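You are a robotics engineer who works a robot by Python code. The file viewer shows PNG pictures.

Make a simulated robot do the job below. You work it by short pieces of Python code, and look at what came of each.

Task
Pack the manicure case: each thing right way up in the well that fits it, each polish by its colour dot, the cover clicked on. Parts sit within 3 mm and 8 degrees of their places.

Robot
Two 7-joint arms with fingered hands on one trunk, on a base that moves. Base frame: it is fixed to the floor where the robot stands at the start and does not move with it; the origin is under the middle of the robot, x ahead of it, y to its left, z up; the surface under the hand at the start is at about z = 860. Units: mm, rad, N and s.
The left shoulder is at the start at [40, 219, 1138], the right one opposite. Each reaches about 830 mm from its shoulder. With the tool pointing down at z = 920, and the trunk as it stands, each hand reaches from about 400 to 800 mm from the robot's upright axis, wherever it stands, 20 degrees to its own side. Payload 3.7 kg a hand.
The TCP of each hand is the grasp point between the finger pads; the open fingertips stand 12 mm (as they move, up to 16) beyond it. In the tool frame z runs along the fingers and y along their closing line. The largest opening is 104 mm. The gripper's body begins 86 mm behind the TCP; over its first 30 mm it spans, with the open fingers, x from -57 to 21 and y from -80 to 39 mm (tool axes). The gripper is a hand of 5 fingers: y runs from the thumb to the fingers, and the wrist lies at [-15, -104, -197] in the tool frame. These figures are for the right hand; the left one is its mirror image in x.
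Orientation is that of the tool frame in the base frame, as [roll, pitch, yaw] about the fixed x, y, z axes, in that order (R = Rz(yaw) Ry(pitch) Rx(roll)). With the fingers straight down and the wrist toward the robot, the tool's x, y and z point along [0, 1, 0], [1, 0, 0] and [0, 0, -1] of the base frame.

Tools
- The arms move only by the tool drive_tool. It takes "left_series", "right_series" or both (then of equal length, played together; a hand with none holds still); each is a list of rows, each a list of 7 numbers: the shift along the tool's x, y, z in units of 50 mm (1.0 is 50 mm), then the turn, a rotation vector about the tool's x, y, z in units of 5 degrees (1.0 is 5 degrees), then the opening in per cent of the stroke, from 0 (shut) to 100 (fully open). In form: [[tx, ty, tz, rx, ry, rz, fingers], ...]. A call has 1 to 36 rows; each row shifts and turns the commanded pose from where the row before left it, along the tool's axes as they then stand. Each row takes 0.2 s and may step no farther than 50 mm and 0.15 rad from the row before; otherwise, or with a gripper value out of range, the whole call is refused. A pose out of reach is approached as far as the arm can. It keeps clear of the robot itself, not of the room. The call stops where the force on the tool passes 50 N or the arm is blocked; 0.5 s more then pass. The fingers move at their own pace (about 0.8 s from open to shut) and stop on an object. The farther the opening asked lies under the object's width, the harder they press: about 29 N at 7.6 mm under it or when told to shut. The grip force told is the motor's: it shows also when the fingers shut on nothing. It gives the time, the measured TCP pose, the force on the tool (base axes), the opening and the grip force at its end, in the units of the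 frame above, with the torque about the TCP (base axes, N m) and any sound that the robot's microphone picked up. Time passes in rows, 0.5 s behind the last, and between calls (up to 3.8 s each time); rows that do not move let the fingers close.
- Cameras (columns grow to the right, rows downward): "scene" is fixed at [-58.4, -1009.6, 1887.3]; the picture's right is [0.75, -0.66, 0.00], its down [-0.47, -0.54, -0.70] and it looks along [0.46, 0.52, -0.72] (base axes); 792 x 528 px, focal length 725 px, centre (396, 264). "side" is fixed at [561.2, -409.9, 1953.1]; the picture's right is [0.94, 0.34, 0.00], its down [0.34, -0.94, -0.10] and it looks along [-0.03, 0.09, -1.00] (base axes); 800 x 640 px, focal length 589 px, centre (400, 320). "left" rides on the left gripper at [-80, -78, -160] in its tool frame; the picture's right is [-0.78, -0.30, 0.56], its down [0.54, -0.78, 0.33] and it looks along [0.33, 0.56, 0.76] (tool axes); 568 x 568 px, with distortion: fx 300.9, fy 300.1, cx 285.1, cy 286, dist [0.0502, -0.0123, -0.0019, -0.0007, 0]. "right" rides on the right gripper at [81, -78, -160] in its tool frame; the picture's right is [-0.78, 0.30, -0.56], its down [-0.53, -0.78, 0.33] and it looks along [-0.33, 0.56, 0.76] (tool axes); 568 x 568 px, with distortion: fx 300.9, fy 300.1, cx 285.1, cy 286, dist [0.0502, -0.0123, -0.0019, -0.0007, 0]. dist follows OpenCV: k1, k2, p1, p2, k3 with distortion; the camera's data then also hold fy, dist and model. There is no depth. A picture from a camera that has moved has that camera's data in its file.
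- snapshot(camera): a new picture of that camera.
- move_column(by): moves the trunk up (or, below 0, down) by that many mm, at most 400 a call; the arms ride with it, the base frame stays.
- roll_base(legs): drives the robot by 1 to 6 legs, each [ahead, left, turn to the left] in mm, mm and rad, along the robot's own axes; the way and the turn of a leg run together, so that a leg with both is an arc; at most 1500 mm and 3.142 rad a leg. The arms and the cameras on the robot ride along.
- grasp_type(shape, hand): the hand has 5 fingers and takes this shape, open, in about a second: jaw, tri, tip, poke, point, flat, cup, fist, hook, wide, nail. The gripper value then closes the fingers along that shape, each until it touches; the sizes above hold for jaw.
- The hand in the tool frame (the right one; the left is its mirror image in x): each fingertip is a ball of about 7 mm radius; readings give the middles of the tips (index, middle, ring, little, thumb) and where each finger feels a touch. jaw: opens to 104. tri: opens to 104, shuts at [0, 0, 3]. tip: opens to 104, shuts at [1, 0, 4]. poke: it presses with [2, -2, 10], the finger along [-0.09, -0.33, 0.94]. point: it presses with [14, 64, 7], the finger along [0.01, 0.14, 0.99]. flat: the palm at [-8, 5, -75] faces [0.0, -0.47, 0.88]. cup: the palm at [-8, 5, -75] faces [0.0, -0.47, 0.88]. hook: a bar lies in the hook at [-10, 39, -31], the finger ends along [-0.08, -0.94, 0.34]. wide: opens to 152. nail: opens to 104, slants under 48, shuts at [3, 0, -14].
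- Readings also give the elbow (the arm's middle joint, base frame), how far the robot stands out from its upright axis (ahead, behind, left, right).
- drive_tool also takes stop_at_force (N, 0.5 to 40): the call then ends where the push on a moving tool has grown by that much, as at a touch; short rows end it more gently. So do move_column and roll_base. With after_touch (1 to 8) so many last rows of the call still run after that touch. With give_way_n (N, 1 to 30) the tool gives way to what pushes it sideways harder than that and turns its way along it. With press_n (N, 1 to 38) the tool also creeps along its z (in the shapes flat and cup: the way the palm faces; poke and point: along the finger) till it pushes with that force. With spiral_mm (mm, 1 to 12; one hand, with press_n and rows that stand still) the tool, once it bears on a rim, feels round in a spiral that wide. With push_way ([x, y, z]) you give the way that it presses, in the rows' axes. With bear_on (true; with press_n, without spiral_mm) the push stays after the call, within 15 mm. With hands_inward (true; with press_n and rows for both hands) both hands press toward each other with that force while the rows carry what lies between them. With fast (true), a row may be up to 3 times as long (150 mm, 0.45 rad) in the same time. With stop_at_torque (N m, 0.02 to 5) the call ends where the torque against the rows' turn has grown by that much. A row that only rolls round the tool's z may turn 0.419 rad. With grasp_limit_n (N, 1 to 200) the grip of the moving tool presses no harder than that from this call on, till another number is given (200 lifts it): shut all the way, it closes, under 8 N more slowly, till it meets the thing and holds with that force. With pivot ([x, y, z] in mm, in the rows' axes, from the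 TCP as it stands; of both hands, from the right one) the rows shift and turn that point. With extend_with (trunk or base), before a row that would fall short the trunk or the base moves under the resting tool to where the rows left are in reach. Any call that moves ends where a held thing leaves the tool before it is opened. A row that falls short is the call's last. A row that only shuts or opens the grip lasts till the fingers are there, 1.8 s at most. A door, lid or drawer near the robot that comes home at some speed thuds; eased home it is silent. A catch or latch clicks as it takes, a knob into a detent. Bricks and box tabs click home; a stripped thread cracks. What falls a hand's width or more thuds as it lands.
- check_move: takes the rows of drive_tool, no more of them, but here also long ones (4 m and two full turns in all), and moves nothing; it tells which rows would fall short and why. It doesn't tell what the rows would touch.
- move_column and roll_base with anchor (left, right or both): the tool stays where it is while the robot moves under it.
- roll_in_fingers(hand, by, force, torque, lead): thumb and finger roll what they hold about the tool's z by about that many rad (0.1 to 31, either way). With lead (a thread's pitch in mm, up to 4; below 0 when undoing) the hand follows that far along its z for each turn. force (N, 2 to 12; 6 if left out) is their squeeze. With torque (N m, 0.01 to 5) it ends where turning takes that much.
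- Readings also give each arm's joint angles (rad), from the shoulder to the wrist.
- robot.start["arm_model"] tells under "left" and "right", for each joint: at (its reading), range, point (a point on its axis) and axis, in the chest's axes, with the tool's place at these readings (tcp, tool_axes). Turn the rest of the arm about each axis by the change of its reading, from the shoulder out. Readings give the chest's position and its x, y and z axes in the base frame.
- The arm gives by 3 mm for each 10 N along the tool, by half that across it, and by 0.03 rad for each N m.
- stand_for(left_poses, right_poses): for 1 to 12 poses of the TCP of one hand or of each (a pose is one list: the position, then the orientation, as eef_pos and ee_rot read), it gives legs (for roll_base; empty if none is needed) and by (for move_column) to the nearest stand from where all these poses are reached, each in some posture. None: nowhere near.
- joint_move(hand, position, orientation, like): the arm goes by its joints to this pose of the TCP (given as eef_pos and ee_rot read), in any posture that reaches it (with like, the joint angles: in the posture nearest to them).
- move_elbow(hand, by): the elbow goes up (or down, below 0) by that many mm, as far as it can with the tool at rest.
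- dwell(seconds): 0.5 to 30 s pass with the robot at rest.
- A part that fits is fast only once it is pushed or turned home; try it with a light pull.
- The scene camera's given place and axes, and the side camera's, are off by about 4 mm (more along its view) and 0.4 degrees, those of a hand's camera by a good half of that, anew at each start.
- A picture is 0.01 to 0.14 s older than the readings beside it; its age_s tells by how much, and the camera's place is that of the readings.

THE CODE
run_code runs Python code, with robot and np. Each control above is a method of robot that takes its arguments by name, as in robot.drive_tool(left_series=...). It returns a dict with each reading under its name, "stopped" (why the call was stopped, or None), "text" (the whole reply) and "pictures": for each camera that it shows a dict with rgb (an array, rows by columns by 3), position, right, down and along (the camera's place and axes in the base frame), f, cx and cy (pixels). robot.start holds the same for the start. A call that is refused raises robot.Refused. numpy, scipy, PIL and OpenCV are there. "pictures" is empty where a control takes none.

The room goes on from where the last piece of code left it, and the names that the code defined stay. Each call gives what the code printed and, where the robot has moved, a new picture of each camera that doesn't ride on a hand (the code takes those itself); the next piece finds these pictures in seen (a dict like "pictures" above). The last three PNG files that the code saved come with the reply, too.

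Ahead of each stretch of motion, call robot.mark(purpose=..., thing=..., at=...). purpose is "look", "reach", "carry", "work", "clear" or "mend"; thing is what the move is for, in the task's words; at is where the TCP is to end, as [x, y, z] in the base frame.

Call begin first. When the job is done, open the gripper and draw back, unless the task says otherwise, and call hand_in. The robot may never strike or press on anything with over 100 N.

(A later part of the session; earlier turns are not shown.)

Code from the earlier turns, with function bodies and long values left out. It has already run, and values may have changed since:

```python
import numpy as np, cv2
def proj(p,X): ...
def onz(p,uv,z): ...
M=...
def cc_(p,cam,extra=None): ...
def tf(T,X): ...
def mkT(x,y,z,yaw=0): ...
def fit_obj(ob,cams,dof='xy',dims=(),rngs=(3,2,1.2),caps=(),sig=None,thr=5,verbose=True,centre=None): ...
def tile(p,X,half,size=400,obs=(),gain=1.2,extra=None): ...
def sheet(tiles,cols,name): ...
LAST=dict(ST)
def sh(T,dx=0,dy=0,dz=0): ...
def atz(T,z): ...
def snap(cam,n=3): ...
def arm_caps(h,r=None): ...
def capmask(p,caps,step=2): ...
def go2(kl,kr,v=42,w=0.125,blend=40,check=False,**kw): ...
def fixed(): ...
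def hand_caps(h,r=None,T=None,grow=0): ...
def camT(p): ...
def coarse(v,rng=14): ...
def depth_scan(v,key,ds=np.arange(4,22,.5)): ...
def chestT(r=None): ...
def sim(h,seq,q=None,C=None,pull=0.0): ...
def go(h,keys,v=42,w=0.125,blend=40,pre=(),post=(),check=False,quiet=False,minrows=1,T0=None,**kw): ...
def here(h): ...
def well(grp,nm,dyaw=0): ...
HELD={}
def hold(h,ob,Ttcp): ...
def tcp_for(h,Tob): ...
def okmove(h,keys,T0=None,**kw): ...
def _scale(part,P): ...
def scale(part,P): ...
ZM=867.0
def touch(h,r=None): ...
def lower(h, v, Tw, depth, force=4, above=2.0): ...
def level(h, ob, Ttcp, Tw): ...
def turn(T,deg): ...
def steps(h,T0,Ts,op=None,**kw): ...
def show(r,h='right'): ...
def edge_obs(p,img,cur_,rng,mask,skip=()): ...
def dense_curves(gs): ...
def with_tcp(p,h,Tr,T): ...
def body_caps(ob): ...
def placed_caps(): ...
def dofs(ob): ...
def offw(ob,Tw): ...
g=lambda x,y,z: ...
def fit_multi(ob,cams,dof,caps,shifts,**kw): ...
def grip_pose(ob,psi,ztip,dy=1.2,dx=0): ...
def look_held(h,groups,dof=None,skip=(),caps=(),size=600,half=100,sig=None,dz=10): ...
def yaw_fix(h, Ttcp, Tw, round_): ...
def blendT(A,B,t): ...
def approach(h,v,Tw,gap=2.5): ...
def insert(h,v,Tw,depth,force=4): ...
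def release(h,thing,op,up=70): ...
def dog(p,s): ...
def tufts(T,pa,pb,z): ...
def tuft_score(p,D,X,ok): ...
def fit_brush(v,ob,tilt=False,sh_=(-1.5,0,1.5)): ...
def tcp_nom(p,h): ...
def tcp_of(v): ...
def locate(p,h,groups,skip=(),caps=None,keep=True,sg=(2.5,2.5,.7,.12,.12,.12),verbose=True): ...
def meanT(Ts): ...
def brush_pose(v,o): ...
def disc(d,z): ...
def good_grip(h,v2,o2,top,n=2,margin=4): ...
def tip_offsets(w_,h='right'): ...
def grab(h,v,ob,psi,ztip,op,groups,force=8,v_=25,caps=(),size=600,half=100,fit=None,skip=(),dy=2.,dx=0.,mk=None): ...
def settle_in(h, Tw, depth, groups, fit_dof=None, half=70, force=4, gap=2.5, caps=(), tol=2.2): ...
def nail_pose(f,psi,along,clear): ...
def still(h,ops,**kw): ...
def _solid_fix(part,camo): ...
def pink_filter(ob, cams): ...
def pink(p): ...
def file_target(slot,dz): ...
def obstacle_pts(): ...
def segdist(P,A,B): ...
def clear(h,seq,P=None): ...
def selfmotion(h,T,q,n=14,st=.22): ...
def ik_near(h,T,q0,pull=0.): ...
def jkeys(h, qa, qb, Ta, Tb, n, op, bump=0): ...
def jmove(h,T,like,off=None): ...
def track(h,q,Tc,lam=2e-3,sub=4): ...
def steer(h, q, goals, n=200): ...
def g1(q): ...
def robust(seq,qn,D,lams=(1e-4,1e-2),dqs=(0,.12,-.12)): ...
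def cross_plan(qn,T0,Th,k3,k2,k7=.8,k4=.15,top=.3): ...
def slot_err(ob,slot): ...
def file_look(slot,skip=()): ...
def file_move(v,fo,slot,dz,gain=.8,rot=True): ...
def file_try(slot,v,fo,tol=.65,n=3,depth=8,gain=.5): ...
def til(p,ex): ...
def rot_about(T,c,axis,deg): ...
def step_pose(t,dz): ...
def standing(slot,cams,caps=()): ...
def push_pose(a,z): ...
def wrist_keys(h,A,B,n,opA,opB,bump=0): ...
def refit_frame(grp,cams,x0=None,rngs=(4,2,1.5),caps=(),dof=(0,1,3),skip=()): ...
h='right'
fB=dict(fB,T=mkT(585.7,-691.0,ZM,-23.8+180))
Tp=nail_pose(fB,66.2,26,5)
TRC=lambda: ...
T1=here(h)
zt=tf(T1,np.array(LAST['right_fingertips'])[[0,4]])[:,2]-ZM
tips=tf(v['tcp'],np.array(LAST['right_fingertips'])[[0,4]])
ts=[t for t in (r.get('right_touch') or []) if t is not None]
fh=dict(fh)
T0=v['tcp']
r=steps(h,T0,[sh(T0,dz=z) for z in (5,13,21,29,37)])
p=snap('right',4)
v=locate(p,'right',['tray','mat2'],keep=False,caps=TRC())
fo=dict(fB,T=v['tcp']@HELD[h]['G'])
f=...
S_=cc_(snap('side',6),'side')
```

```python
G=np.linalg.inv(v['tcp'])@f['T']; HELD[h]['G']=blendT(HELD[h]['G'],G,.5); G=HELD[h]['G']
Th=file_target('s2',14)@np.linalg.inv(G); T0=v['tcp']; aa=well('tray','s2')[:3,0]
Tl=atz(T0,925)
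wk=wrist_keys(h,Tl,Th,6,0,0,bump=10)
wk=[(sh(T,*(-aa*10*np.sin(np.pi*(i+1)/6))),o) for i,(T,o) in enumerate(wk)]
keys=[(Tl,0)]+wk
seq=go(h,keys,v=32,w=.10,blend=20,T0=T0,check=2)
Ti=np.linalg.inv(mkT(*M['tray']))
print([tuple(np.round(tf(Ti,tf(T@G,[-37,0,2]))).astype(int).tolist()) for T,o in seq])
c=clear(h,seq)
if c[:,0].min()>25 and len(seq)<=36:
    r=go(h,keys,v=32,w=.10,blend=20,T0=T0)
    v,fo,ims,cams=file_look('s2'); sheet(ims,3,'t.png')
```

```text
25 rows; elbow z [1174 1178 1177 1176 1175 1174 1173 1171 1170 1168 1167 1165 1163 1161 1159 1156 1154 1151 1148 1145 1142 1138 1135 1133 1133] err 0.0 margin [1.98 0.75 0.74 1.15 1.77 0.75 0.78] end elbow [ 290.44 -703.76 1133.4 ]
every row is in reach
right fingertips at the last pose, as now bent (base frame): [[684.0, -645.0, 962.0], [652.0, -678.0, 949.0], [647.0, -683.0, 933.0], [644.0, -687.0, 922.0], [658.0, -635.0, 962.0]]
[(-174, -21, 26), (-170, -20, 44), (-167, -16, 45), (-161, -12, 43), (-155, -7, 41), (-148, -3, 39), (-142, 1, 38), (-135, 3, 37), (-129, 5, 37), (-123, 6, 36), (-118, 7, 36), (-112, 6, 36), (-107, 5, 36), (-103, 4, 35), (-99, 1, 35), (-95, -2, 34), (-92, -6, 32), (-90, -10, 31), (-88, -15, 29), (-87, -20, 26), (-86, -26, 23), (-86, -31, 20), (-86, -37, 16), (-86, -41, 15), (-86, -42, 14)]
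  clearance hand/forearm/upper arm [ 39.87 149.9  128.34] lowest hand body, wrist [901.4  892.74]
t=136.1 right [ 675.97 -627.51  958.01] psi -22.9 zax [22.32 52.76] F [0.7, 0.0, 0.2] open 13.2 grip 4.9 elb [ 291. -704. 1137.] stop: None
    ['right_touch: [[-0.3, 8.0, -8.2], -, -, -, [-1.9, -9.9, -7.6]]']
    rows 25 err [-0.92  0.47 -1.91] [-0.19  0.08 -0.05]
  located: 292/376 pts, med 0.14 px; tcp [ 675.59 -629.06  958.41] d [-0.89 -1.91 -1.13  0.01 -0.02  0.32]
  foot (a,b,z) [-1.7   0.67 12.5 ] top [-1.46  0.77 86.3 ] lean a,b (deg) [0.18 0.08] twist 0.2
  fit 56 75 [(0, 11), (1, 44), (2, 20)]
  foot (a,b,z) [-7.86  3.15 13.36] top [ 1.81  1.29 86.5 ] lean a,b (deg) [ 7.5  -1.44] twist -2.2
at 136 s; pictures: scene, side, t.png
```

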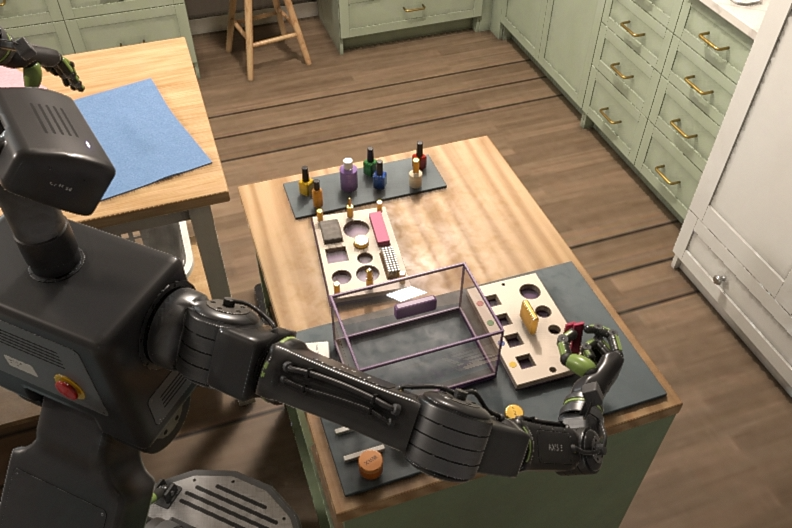

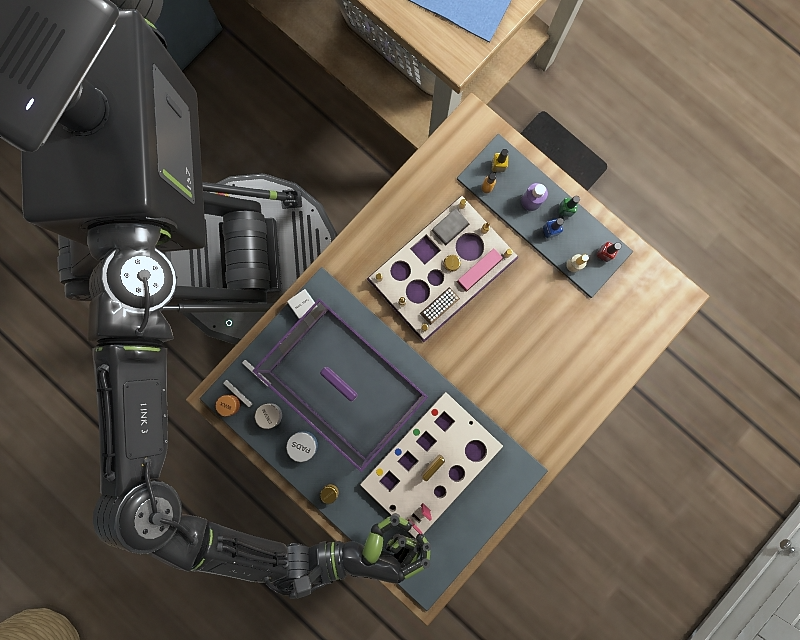

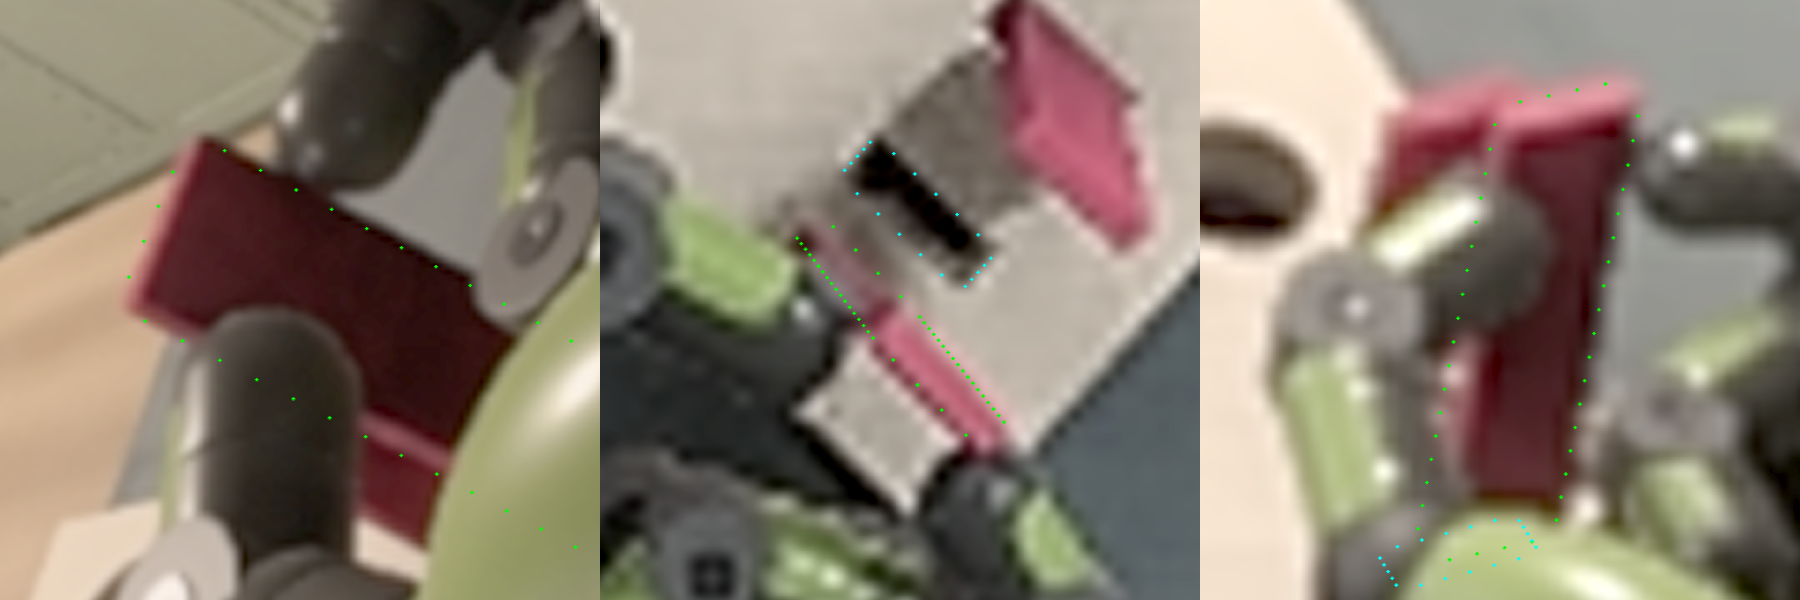

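```python
W=well('tray','s2'); aa,bb=W[:3,0],W[:3,1]
def lean_target(slot,dz,lean,da=0):
    Tt_=file_target(slot,dz); W=well('tray',slot); foot=tf(Tt_,[-36.9,0,1.9])
    return sh(rot_about(Tt_,foot,W[:3,1],lean),*(W[:3,0]*da))
Tn=lean_target('s2',5.5,7.,.6); slot_err(dict(T=Tn),'s2')
Tn=blendT(fo['T'],Tn,.8); ft=tf(lean_target('s2',5.5,7.,.6),[-36.9,0,1.9]); Tn[:3,3]=ft-Tn[:3,:3]@[-36.9,0,1.9]
T0=v['tcp']; T1=Tn@np.linalg.inv(fo['T'])@T0; HELD[h]['G']=np.linalg.inv(T0)@fo['T']
print((T1-T0)[:3,3],np.degrees(T1[2,2]))
r=steps(h,T0,[atz(blendT(T0,T1,.4),T0[2,3]-1),atz(blendT(T0,T1,.85),T0[2,3]-4),T1])
v,fo,ims,cams=file_look('s2'); sheet(ims,3,'t.png')
```

```text
foot (a,b,z) [0.6 0.  5.5] top [ 9.59 -0.   78.75] lean a,b (deg) [ 6.98 -0.  ] twist 0.0
[ 4.81  6.71 -7.73] 1.1907391946334895
t=137.0 right [ 681.69 -621.06  952.81] psi -21.3 zax [20.78 53.39] F [-0.5, -0.5, 0.6] open 13.2 grip 4.3 elb [ 302. -700. 1126.] stop: None
    ['right_touch: [[-0.2, 7.5, -8.7], -, -, -, [-1.2, -9.7, -8.6]]']
  located: 269/346 pts, med 0.16 px; tcp [ 681.47 -621.8   952.69] d [-1.14 -2.3   1.09 -0.01 -0.02  0.18]
  foot (a,b,z) [ 1.33 -0.65  7.56] top [10.71 -1.15 80.76] lean a,b (deg) [ 7.28 -0.38] twist -0.6
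  fit 65 79 [(0, 13), (1, 44), (2, 22)]
  foot (a,b,z) [ 1.28 -1.47  7.53] top [11.   -1.29 80.69] lean a,b (deg) [7.55 0.14] twist -1.7
at 137 s; pictures: scene, side, t.png
```

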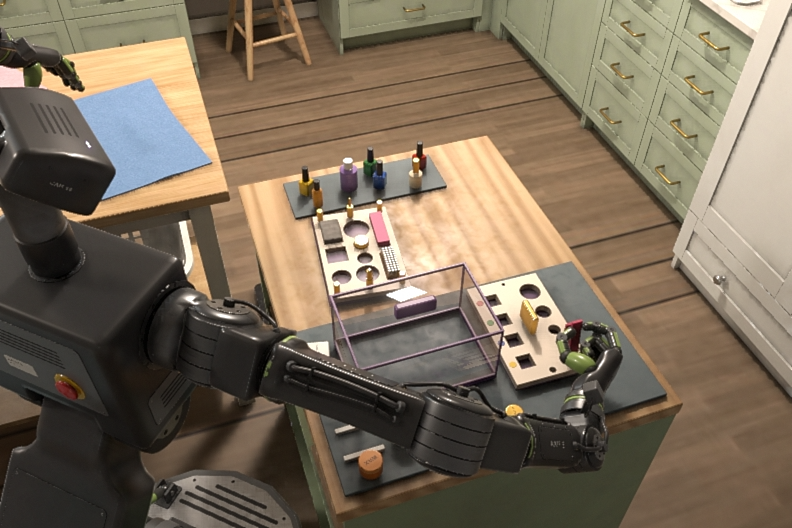

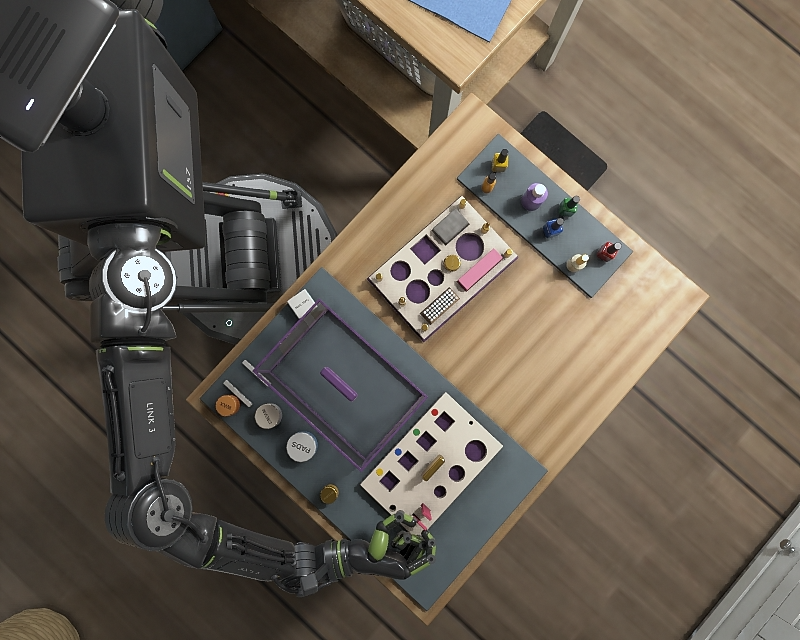

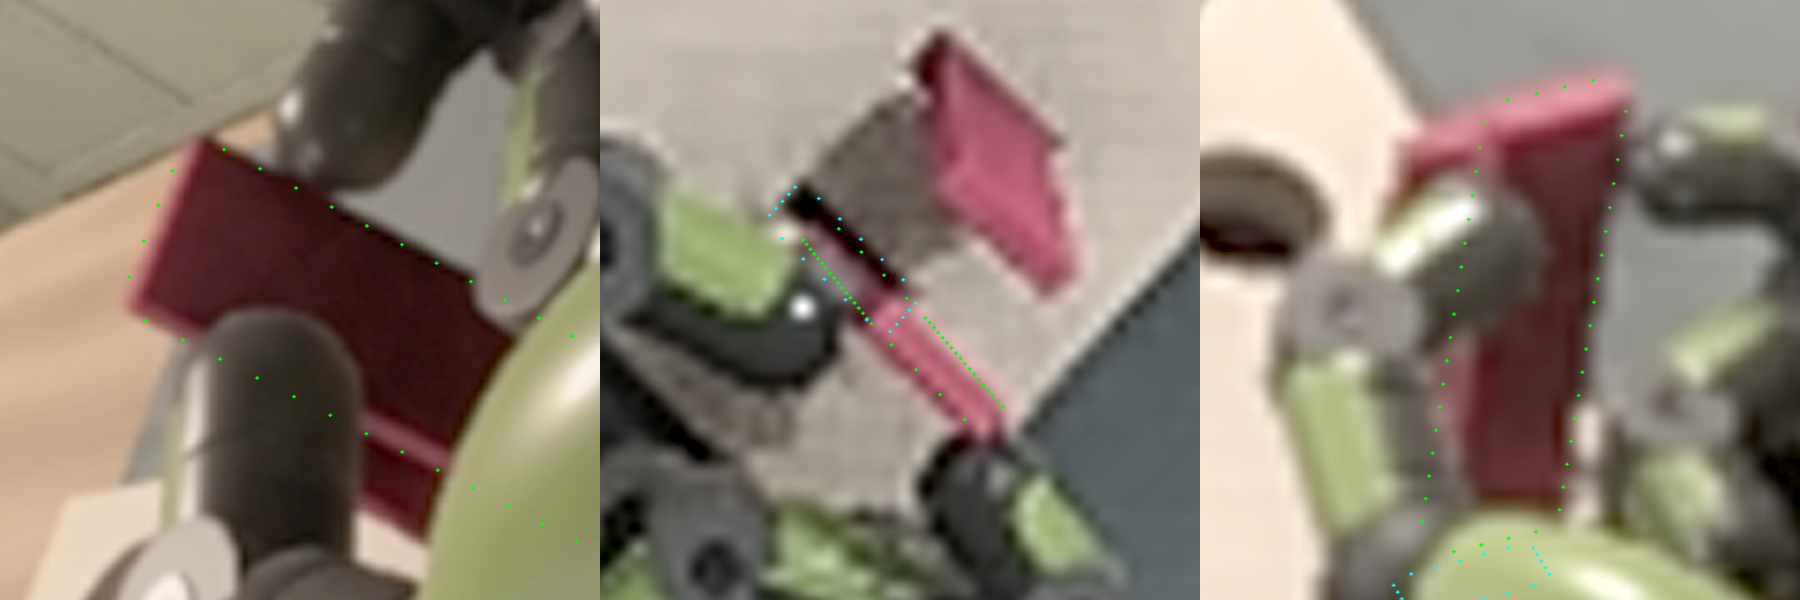

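```python
S1=cc_(snap('side',16),'side')
def rectify(p,Tw,ra,rb,s=20,z=0,gain=1.):
    A,B=np.meshgrid(np.arange(-ra,ra,1/s),np.arange(rb,-rb,-1/s)); X=tf(Tw,np.c_[A.ravel(),B.ravel(),np.full(A.size,z)]); q=proj(p,X).astype(np.float32).reshape(*A.shape,2)
    im=cv2.remap(p['rgb'],q[...,0],q[...,1],cv2.INTER_CUBIC); return np.clip(255*(im/255.)**(1/gain),0,255).astype(np.uint8)
def draw(im,P,ra,rb,s,col,closed=True):
    P=np.asarray(P); cv2.polylines(im,[np.round(np.c_[(P[:,0]+ra)*s,(rb-P[:,1])*s]*16).astype(np.int32)],closed,col,1,cv2.LINE_AA,4); return im
sw,sl=M['tray.s2'][2:]; print(sw,sl)
R_=np.array([[-sw/2,-sl/2],[sw/2,-sl/2],[sw/2,sl/2],[-sw/2,sl/2]])
ims=[]
for p_ in (S_,S1):
    im=rectify(p_,W,16,24,20); draw(im,R_,16,24,20,(0,255,255)); ims.append(im)
for xx,col in ((-37,(0,255,0)),(37,(255,255,0))):
    X=tf(fo['T'],np.array([[xx,-8.9,0],[xx,8.9,0],[xx,8.9,4],[xx,-8.9,4]])); Y=np.array([onz(S1,q,W[2,3]) for q in proj(S1,X)]); draw(ims[1],tf(np.linalg.inv(W),Y),16,24,20,col)
ims.append(rectify(S1,W,16,24,20))
sheet(ims,3,'t.png')
```

```text
6.32237897776059 19.49689416639931
at 137 s; pictures: t.png
```

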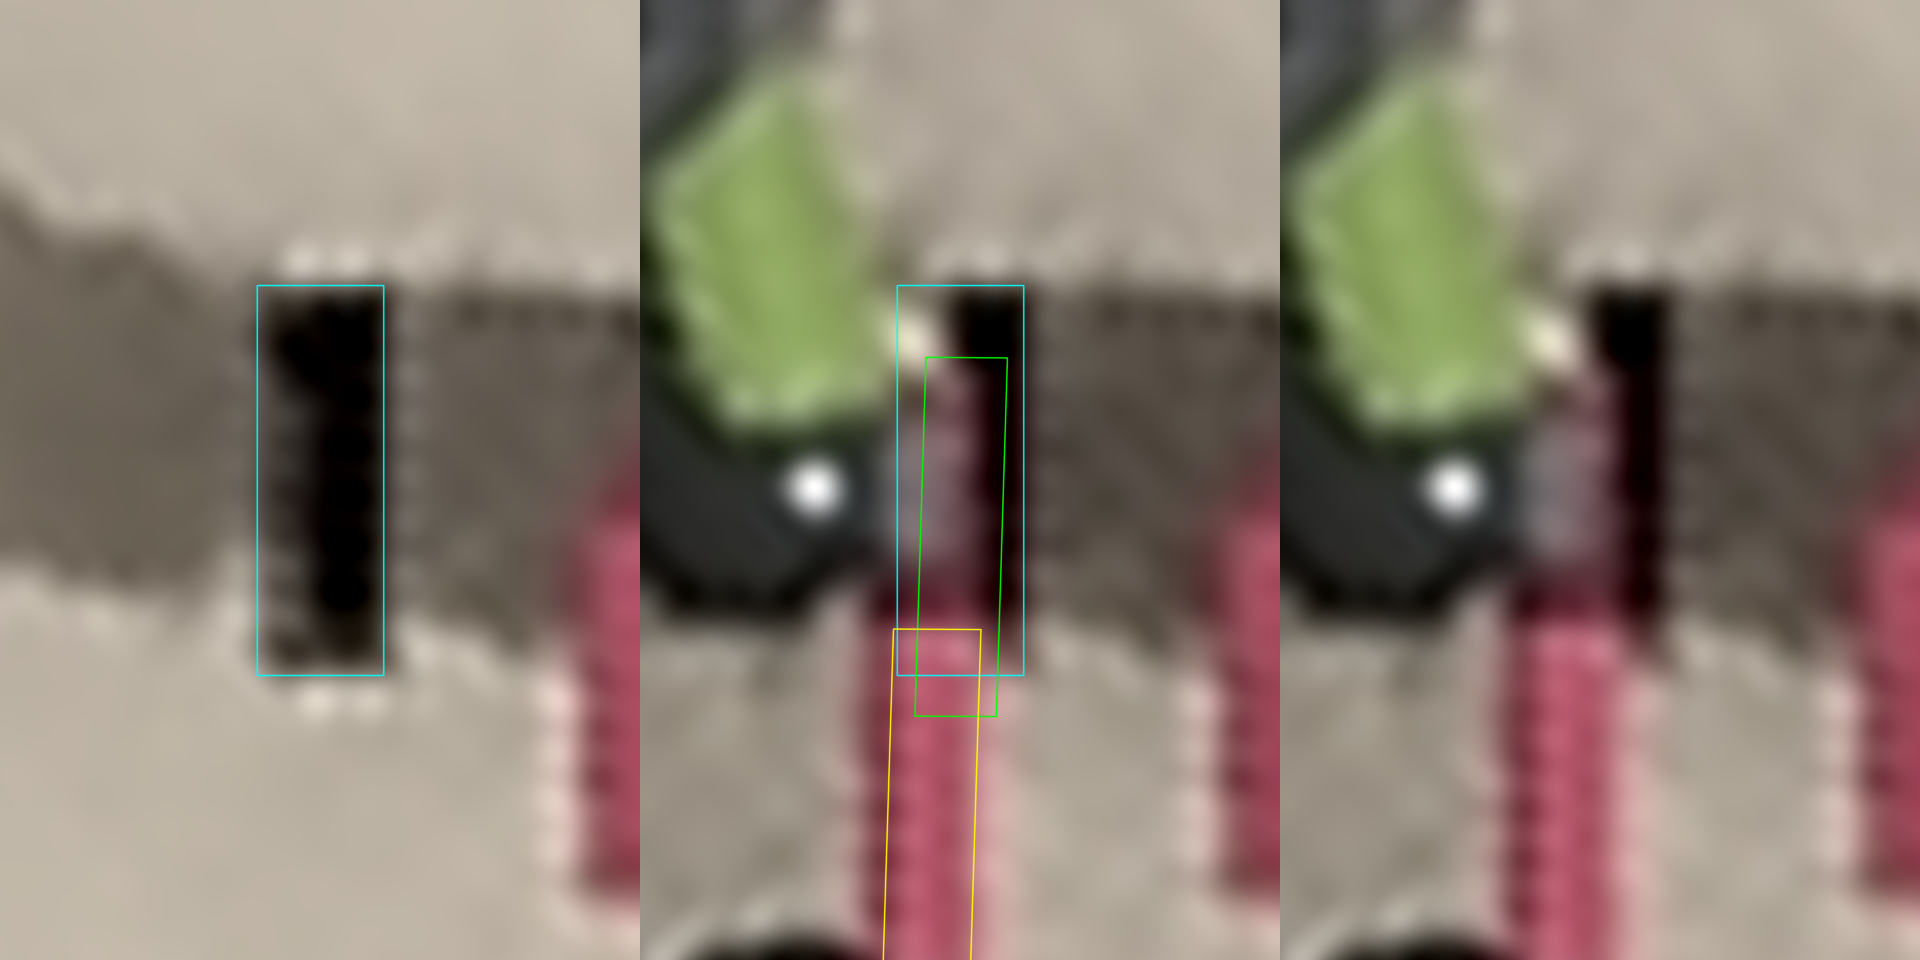

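```python
def slot_view(fo,ra=16,rb=24):
    S1=cc_(snap('side',16),'side'); a=rectify(S1,W,ra,rb,20); b=a.copy(); draw(a,R_,ra,rb,20,(0,255,255))
    for xx,col in ((-37,(0,255,0)),(37,(255,255,0))):
        X=tf(fo['T'],np.array([[xx,-8.9,0],[xx,8.9,0],[xx,8.9,4],[xx,-8.9,4]])); Y=np.array([onz(S1,q,W[2,3]) for q in proj(S1,X)]); draw(a,tf(np.linalg.inv(W),Y),ra,rb,20,col)
    return [a,b]
T0=v['tcp']; HELD[h]['G']=blendT(HELD[h]['G'],np.linalg.inv(T0)@fo['T'],.6)
T1=sh(T0,*(aa*(0.5-0.151*3.5)+bb*1.4+[0,0,-3.5]))
r=steps(h,T0,[blendT(T0,T1,.6),T1],stop_at_force=1.5)
v,fo,ims,cams=file_look('s2'); sheet(ims,3,'t.png'); sheet(slot_view(fo),2,'t2.png')
```

```text
t=137.9 right [ 680.67 -622.3   948.39] psi -21.3 zax [20.83 53.36] F [0.0, 0.0, 0.5] open 13.2 grip 5.4 elb [ 306. -698. 1124.] stop: None
    ['right_touch: [[0.1, 7.9, -8.4], -, -, -, [-1.5, -9.6, -7.9]]']
  located: 278/354 pts, med 0.16 px; tcp [ 681.25 -620.78  948.21] d [-0.33 -0.95 -0.69  0.05 -0.03  0.09]
  foot (a,b,z) [ 2.19 -0.5   3.06] top [11.73 -0.63 76.24] lean a,b (deg) [ 7.41 -0.1 ] twist -1.3
  fit 57 76 [(0, 11), (1, 44), (2, 21)]
  foot (a,b,z) [2.24 0.16 3.05] top [11.81 -0.6  76.22] lean a,b (deg) [ 7.43 -0.59] twist -1.6
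at 138 s; pictures: scene, side, t.png, t2.png
```

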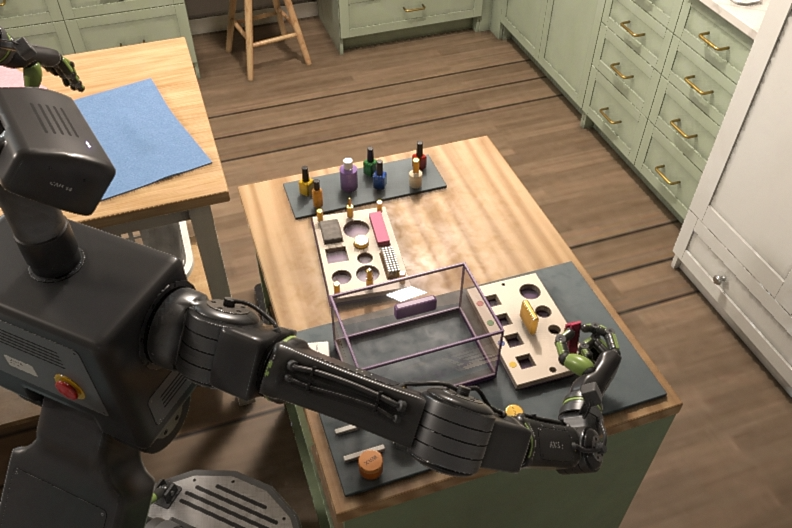

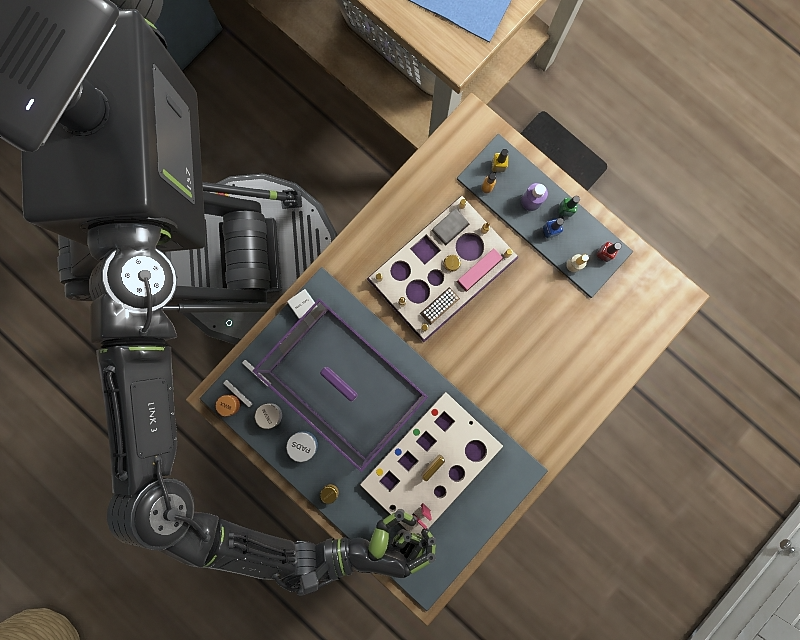

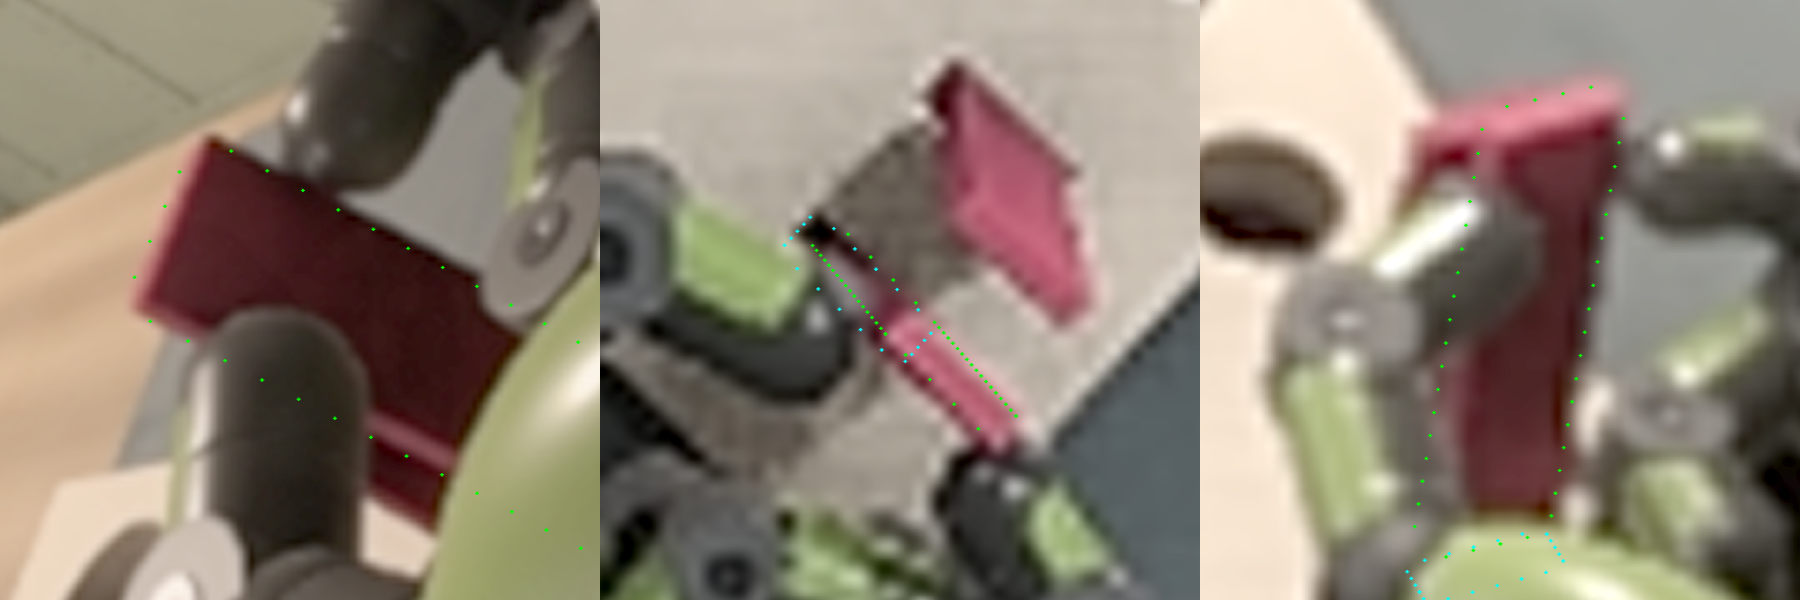

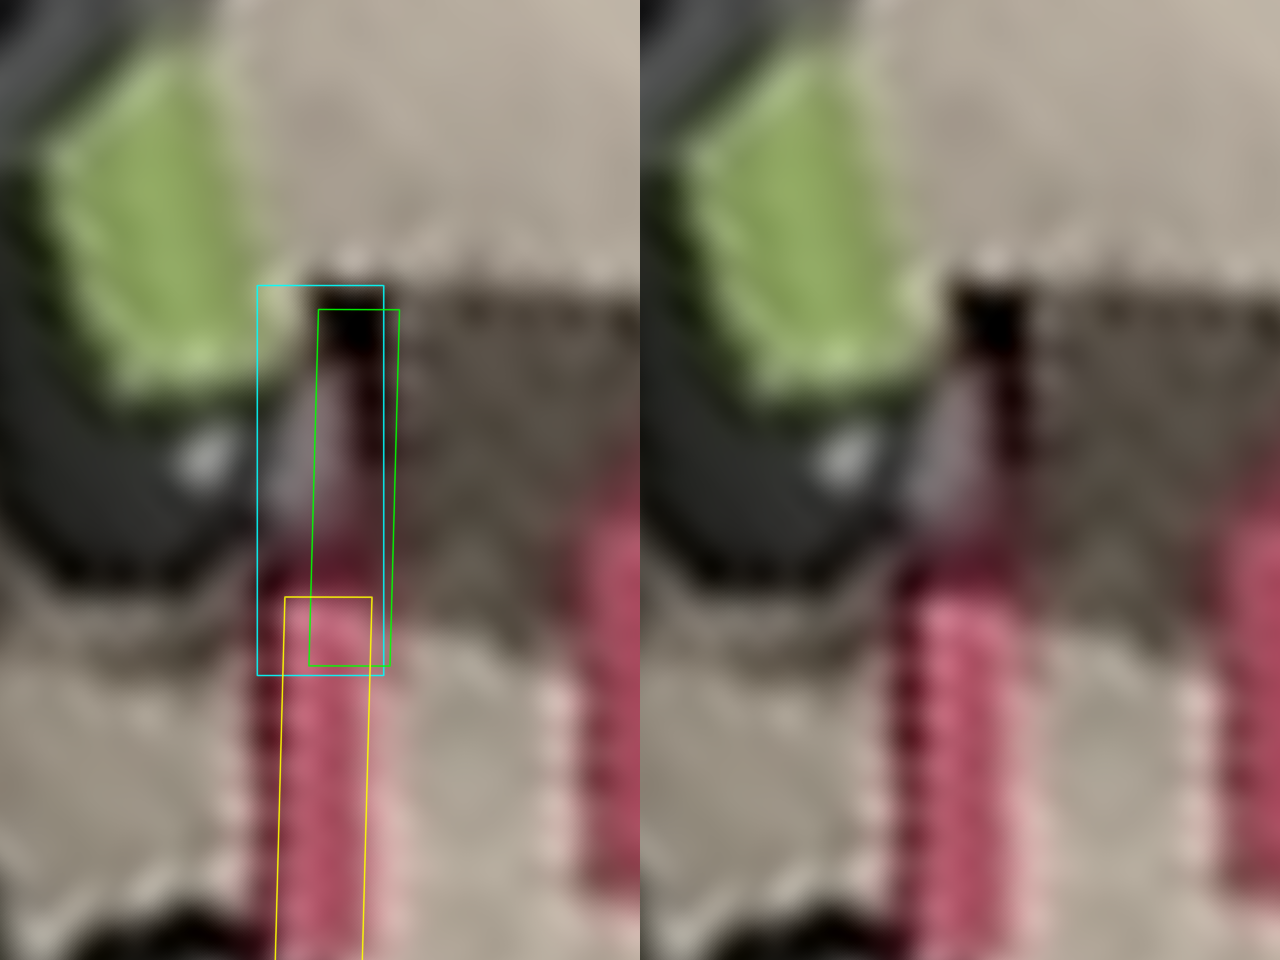

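```python
T0=v['tcp']; HELD[h]['G']=blendT(HELD[h]['G'],np.linalg.inv(T0)@fo['T'],.5)
robot.mark(purpose='carry',thing='nail file',at=[677.,-629.,932.5])
Ts=[sh(T0,*(aa*(-1.0-0.14*d)+bb*0.1+[0,0,-d])) for d in (0.6,2,3.5,5,6.5,8,9.5)]
r=steps(h,T0,Ts,stop_at_force=1.8); print(LAST['right_fingertips'])
v,fo,ims,cams=file_look('s2'); sheet(ims,3,'t.png'); sheet(slot_view(fo),2,'t2.png'); print((np.linalg.inv(v['tcp'])@fo['T']).round(2),HELD[h]['G'].round(2))
```

```text
t=139.8 right [ 679.85 -622.08  937.51] psi -21.3 zax [20.78 53.39] F [0.1, 0.1, 0.7] open 13.2 grip 4.9 elb [ 309. -697. 1121.] stop: None
    ['right_touch: [[-0.5, 7.7, -8.3], -, -, -, [0.0, -9.2, -7.9]]']
[[4.0, 13.5, -13.7], [-9.3, -2.2, -57.1], [-24.3, -5.2, -63.7], [-35.9, -6.7, -69.0], [3.6, -15.3, -15.0]]
  located: 300/387 pts, med 0.16 px; tcp [ 679.49 -622.34  939.31] d [ 0.27 -2.34 -0.31  0.03 -0.01  0.08]
  foot (a,b,z) [ 0.07  0.79 -5.85] top [ 9.64  0.39 67.33] lean a,b (deg) [ 7.43 -0.31] twist -1.4
  fit 59 77 [(0, 11), (1, 44), (2, 22)]
  foot (a,b,z) [ 0.68  1.29 -5.96] top [ 9.53  0.24 67.3 ] lean a,b (deg) [ 6.87 -0.81] twist -2.9
[[  0.99   0.01   0.14 -22.99]
 [  0.02  -1.    -0.09  -1.55]
 [  0.14   0.09  -0.99  -6.75]
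 [  0.     0.     0.     1.  ]] [[  0.99   0.01   0.15 -22.93]
 [  0.02  -1.    -0.06  -1.43]
 [  0.15   0.06  -0.99  -6.99]
 [  0.     0.     0.     1.  ]]
at 140 s; pictures: scene, side, t.png, t2.png
```

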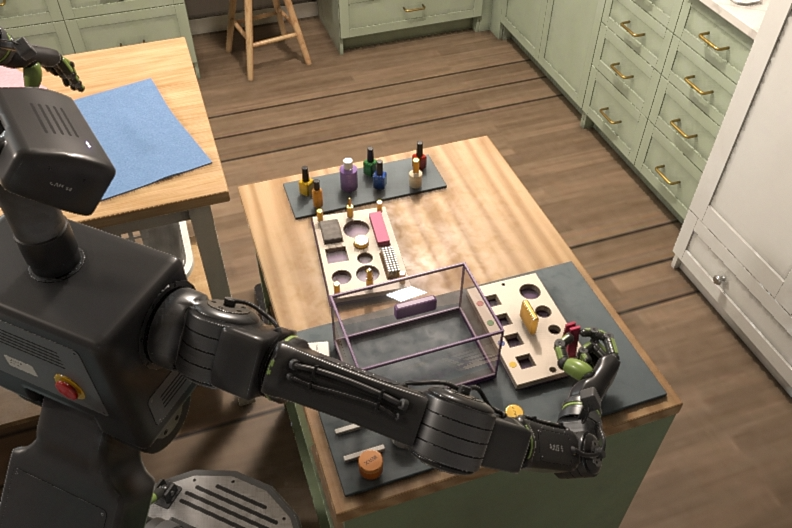

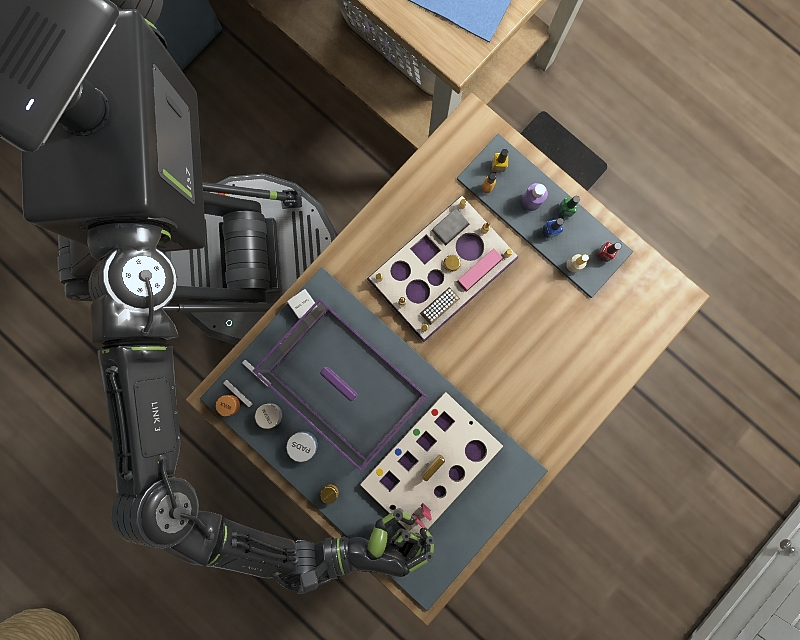

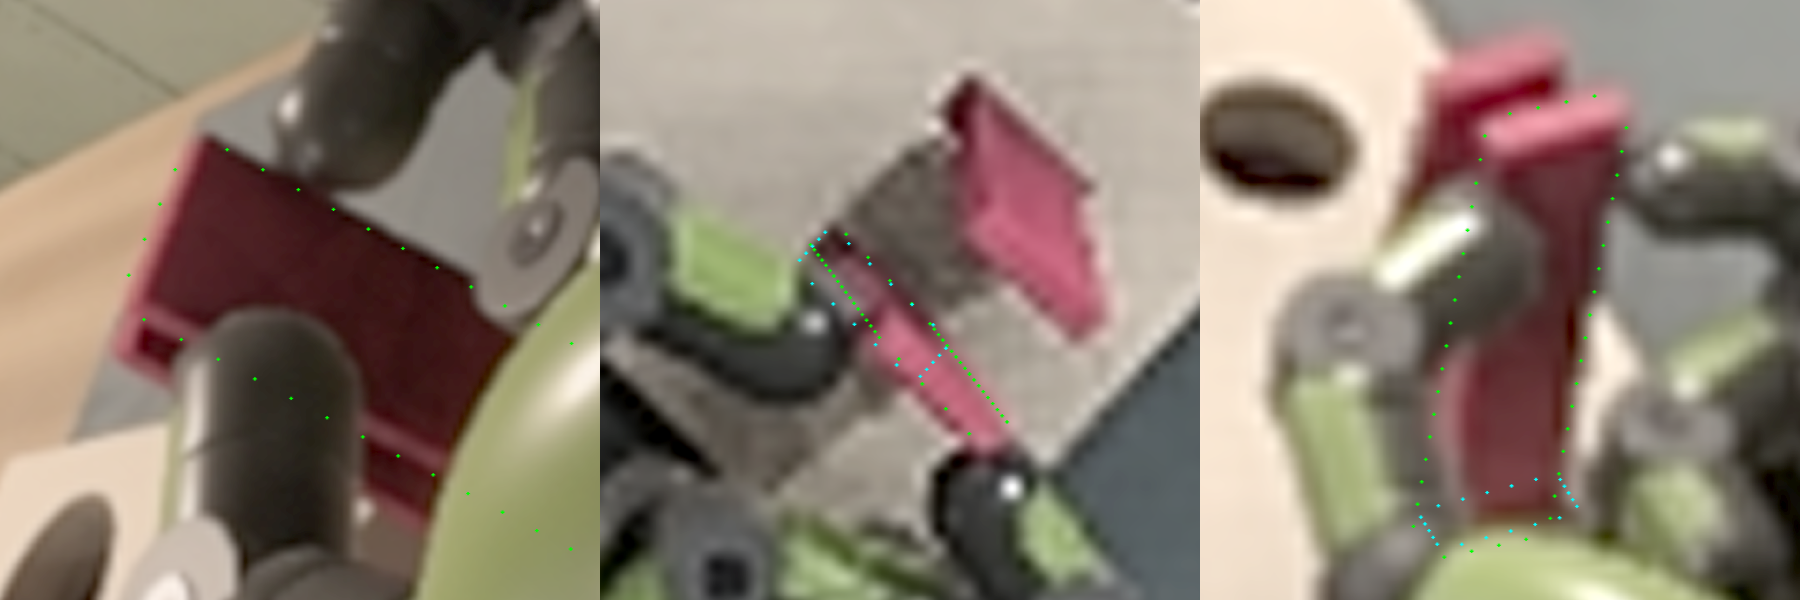

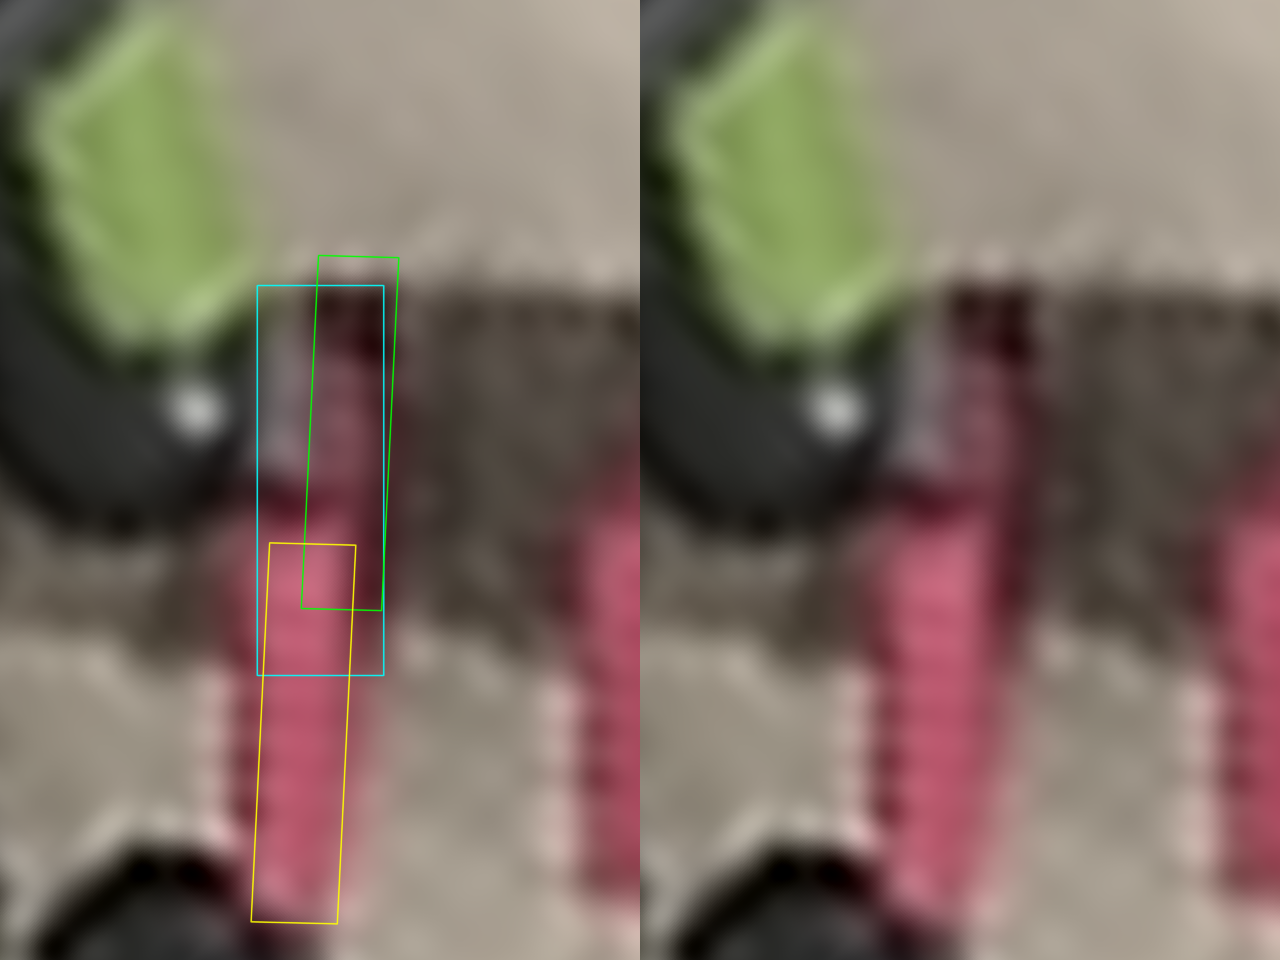

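```python
T0=v['tcp']
Ts=[sh(T0,*(aa*da+bb*-0.4*min(1,-da/4)+[0,0,-d])) for da,d in ((-1.2,1.2),(-3,2),(-5,2.8),(-7,3.5),(-8.5,4.3),(-8.7,5.3),(-8.7,6.3))]
r=steps(h,T0,Ts,stop_at_force=2.0); print(LAST['right_fingertips'])
HELD[h]['G']=np.linalg.inv(here(h))@lean_target('s2',-6+(here(h)[2,3]-T0[2,3]),0,-.5)
v,fo,ims,cams=file_look('s2'); sheet(ims,3,'t.png'); sheet(slot_view(fo),2,'t2.png')
```

```text
t=141.6 right [ 675.79 -630.24  935.01] psi -21.2 zax [20.72 53.41] F [0.6, 0.0, 0.0] open 12.7 grip 4.9 elb [ 309. -696. 1117.] stop: None
    ['right_touch: [[-1.2, 7.5, -7.9], -, -, -, [0.3, -9.6, -7.8]]']
[[2.8, 13.1, -14.5], [-9.3, -2.2, -57.1], [-25.2, -4.9, -64.6], [-35.9, -6.7, -69.0], [3.6, -15.3, -15.0]]
  located: 317/407 pts, med 0.12 px; tcp [ 676.59 -629.94  932.34] d [-0.59 -3.25  0.19  0.01  0.02  0.18]
  foot (a,b,z) [  0.15  -0.7  -12.97] top [ 0.08 -0.6  60.83] lean a,b (deg) [-0.05  0.08] twist 0.1
  fit 64 82 [(0, 14), (1, 44), (2, 24)]
  foot (a,b,z) [  0.57   1.58 -13.33] top [-0.69  0.1  60.45] lean a,b (deg) [-0.98 -1.15] twist -2.2
at 142 s; pictures: scene, side, t.png, t2.png
```

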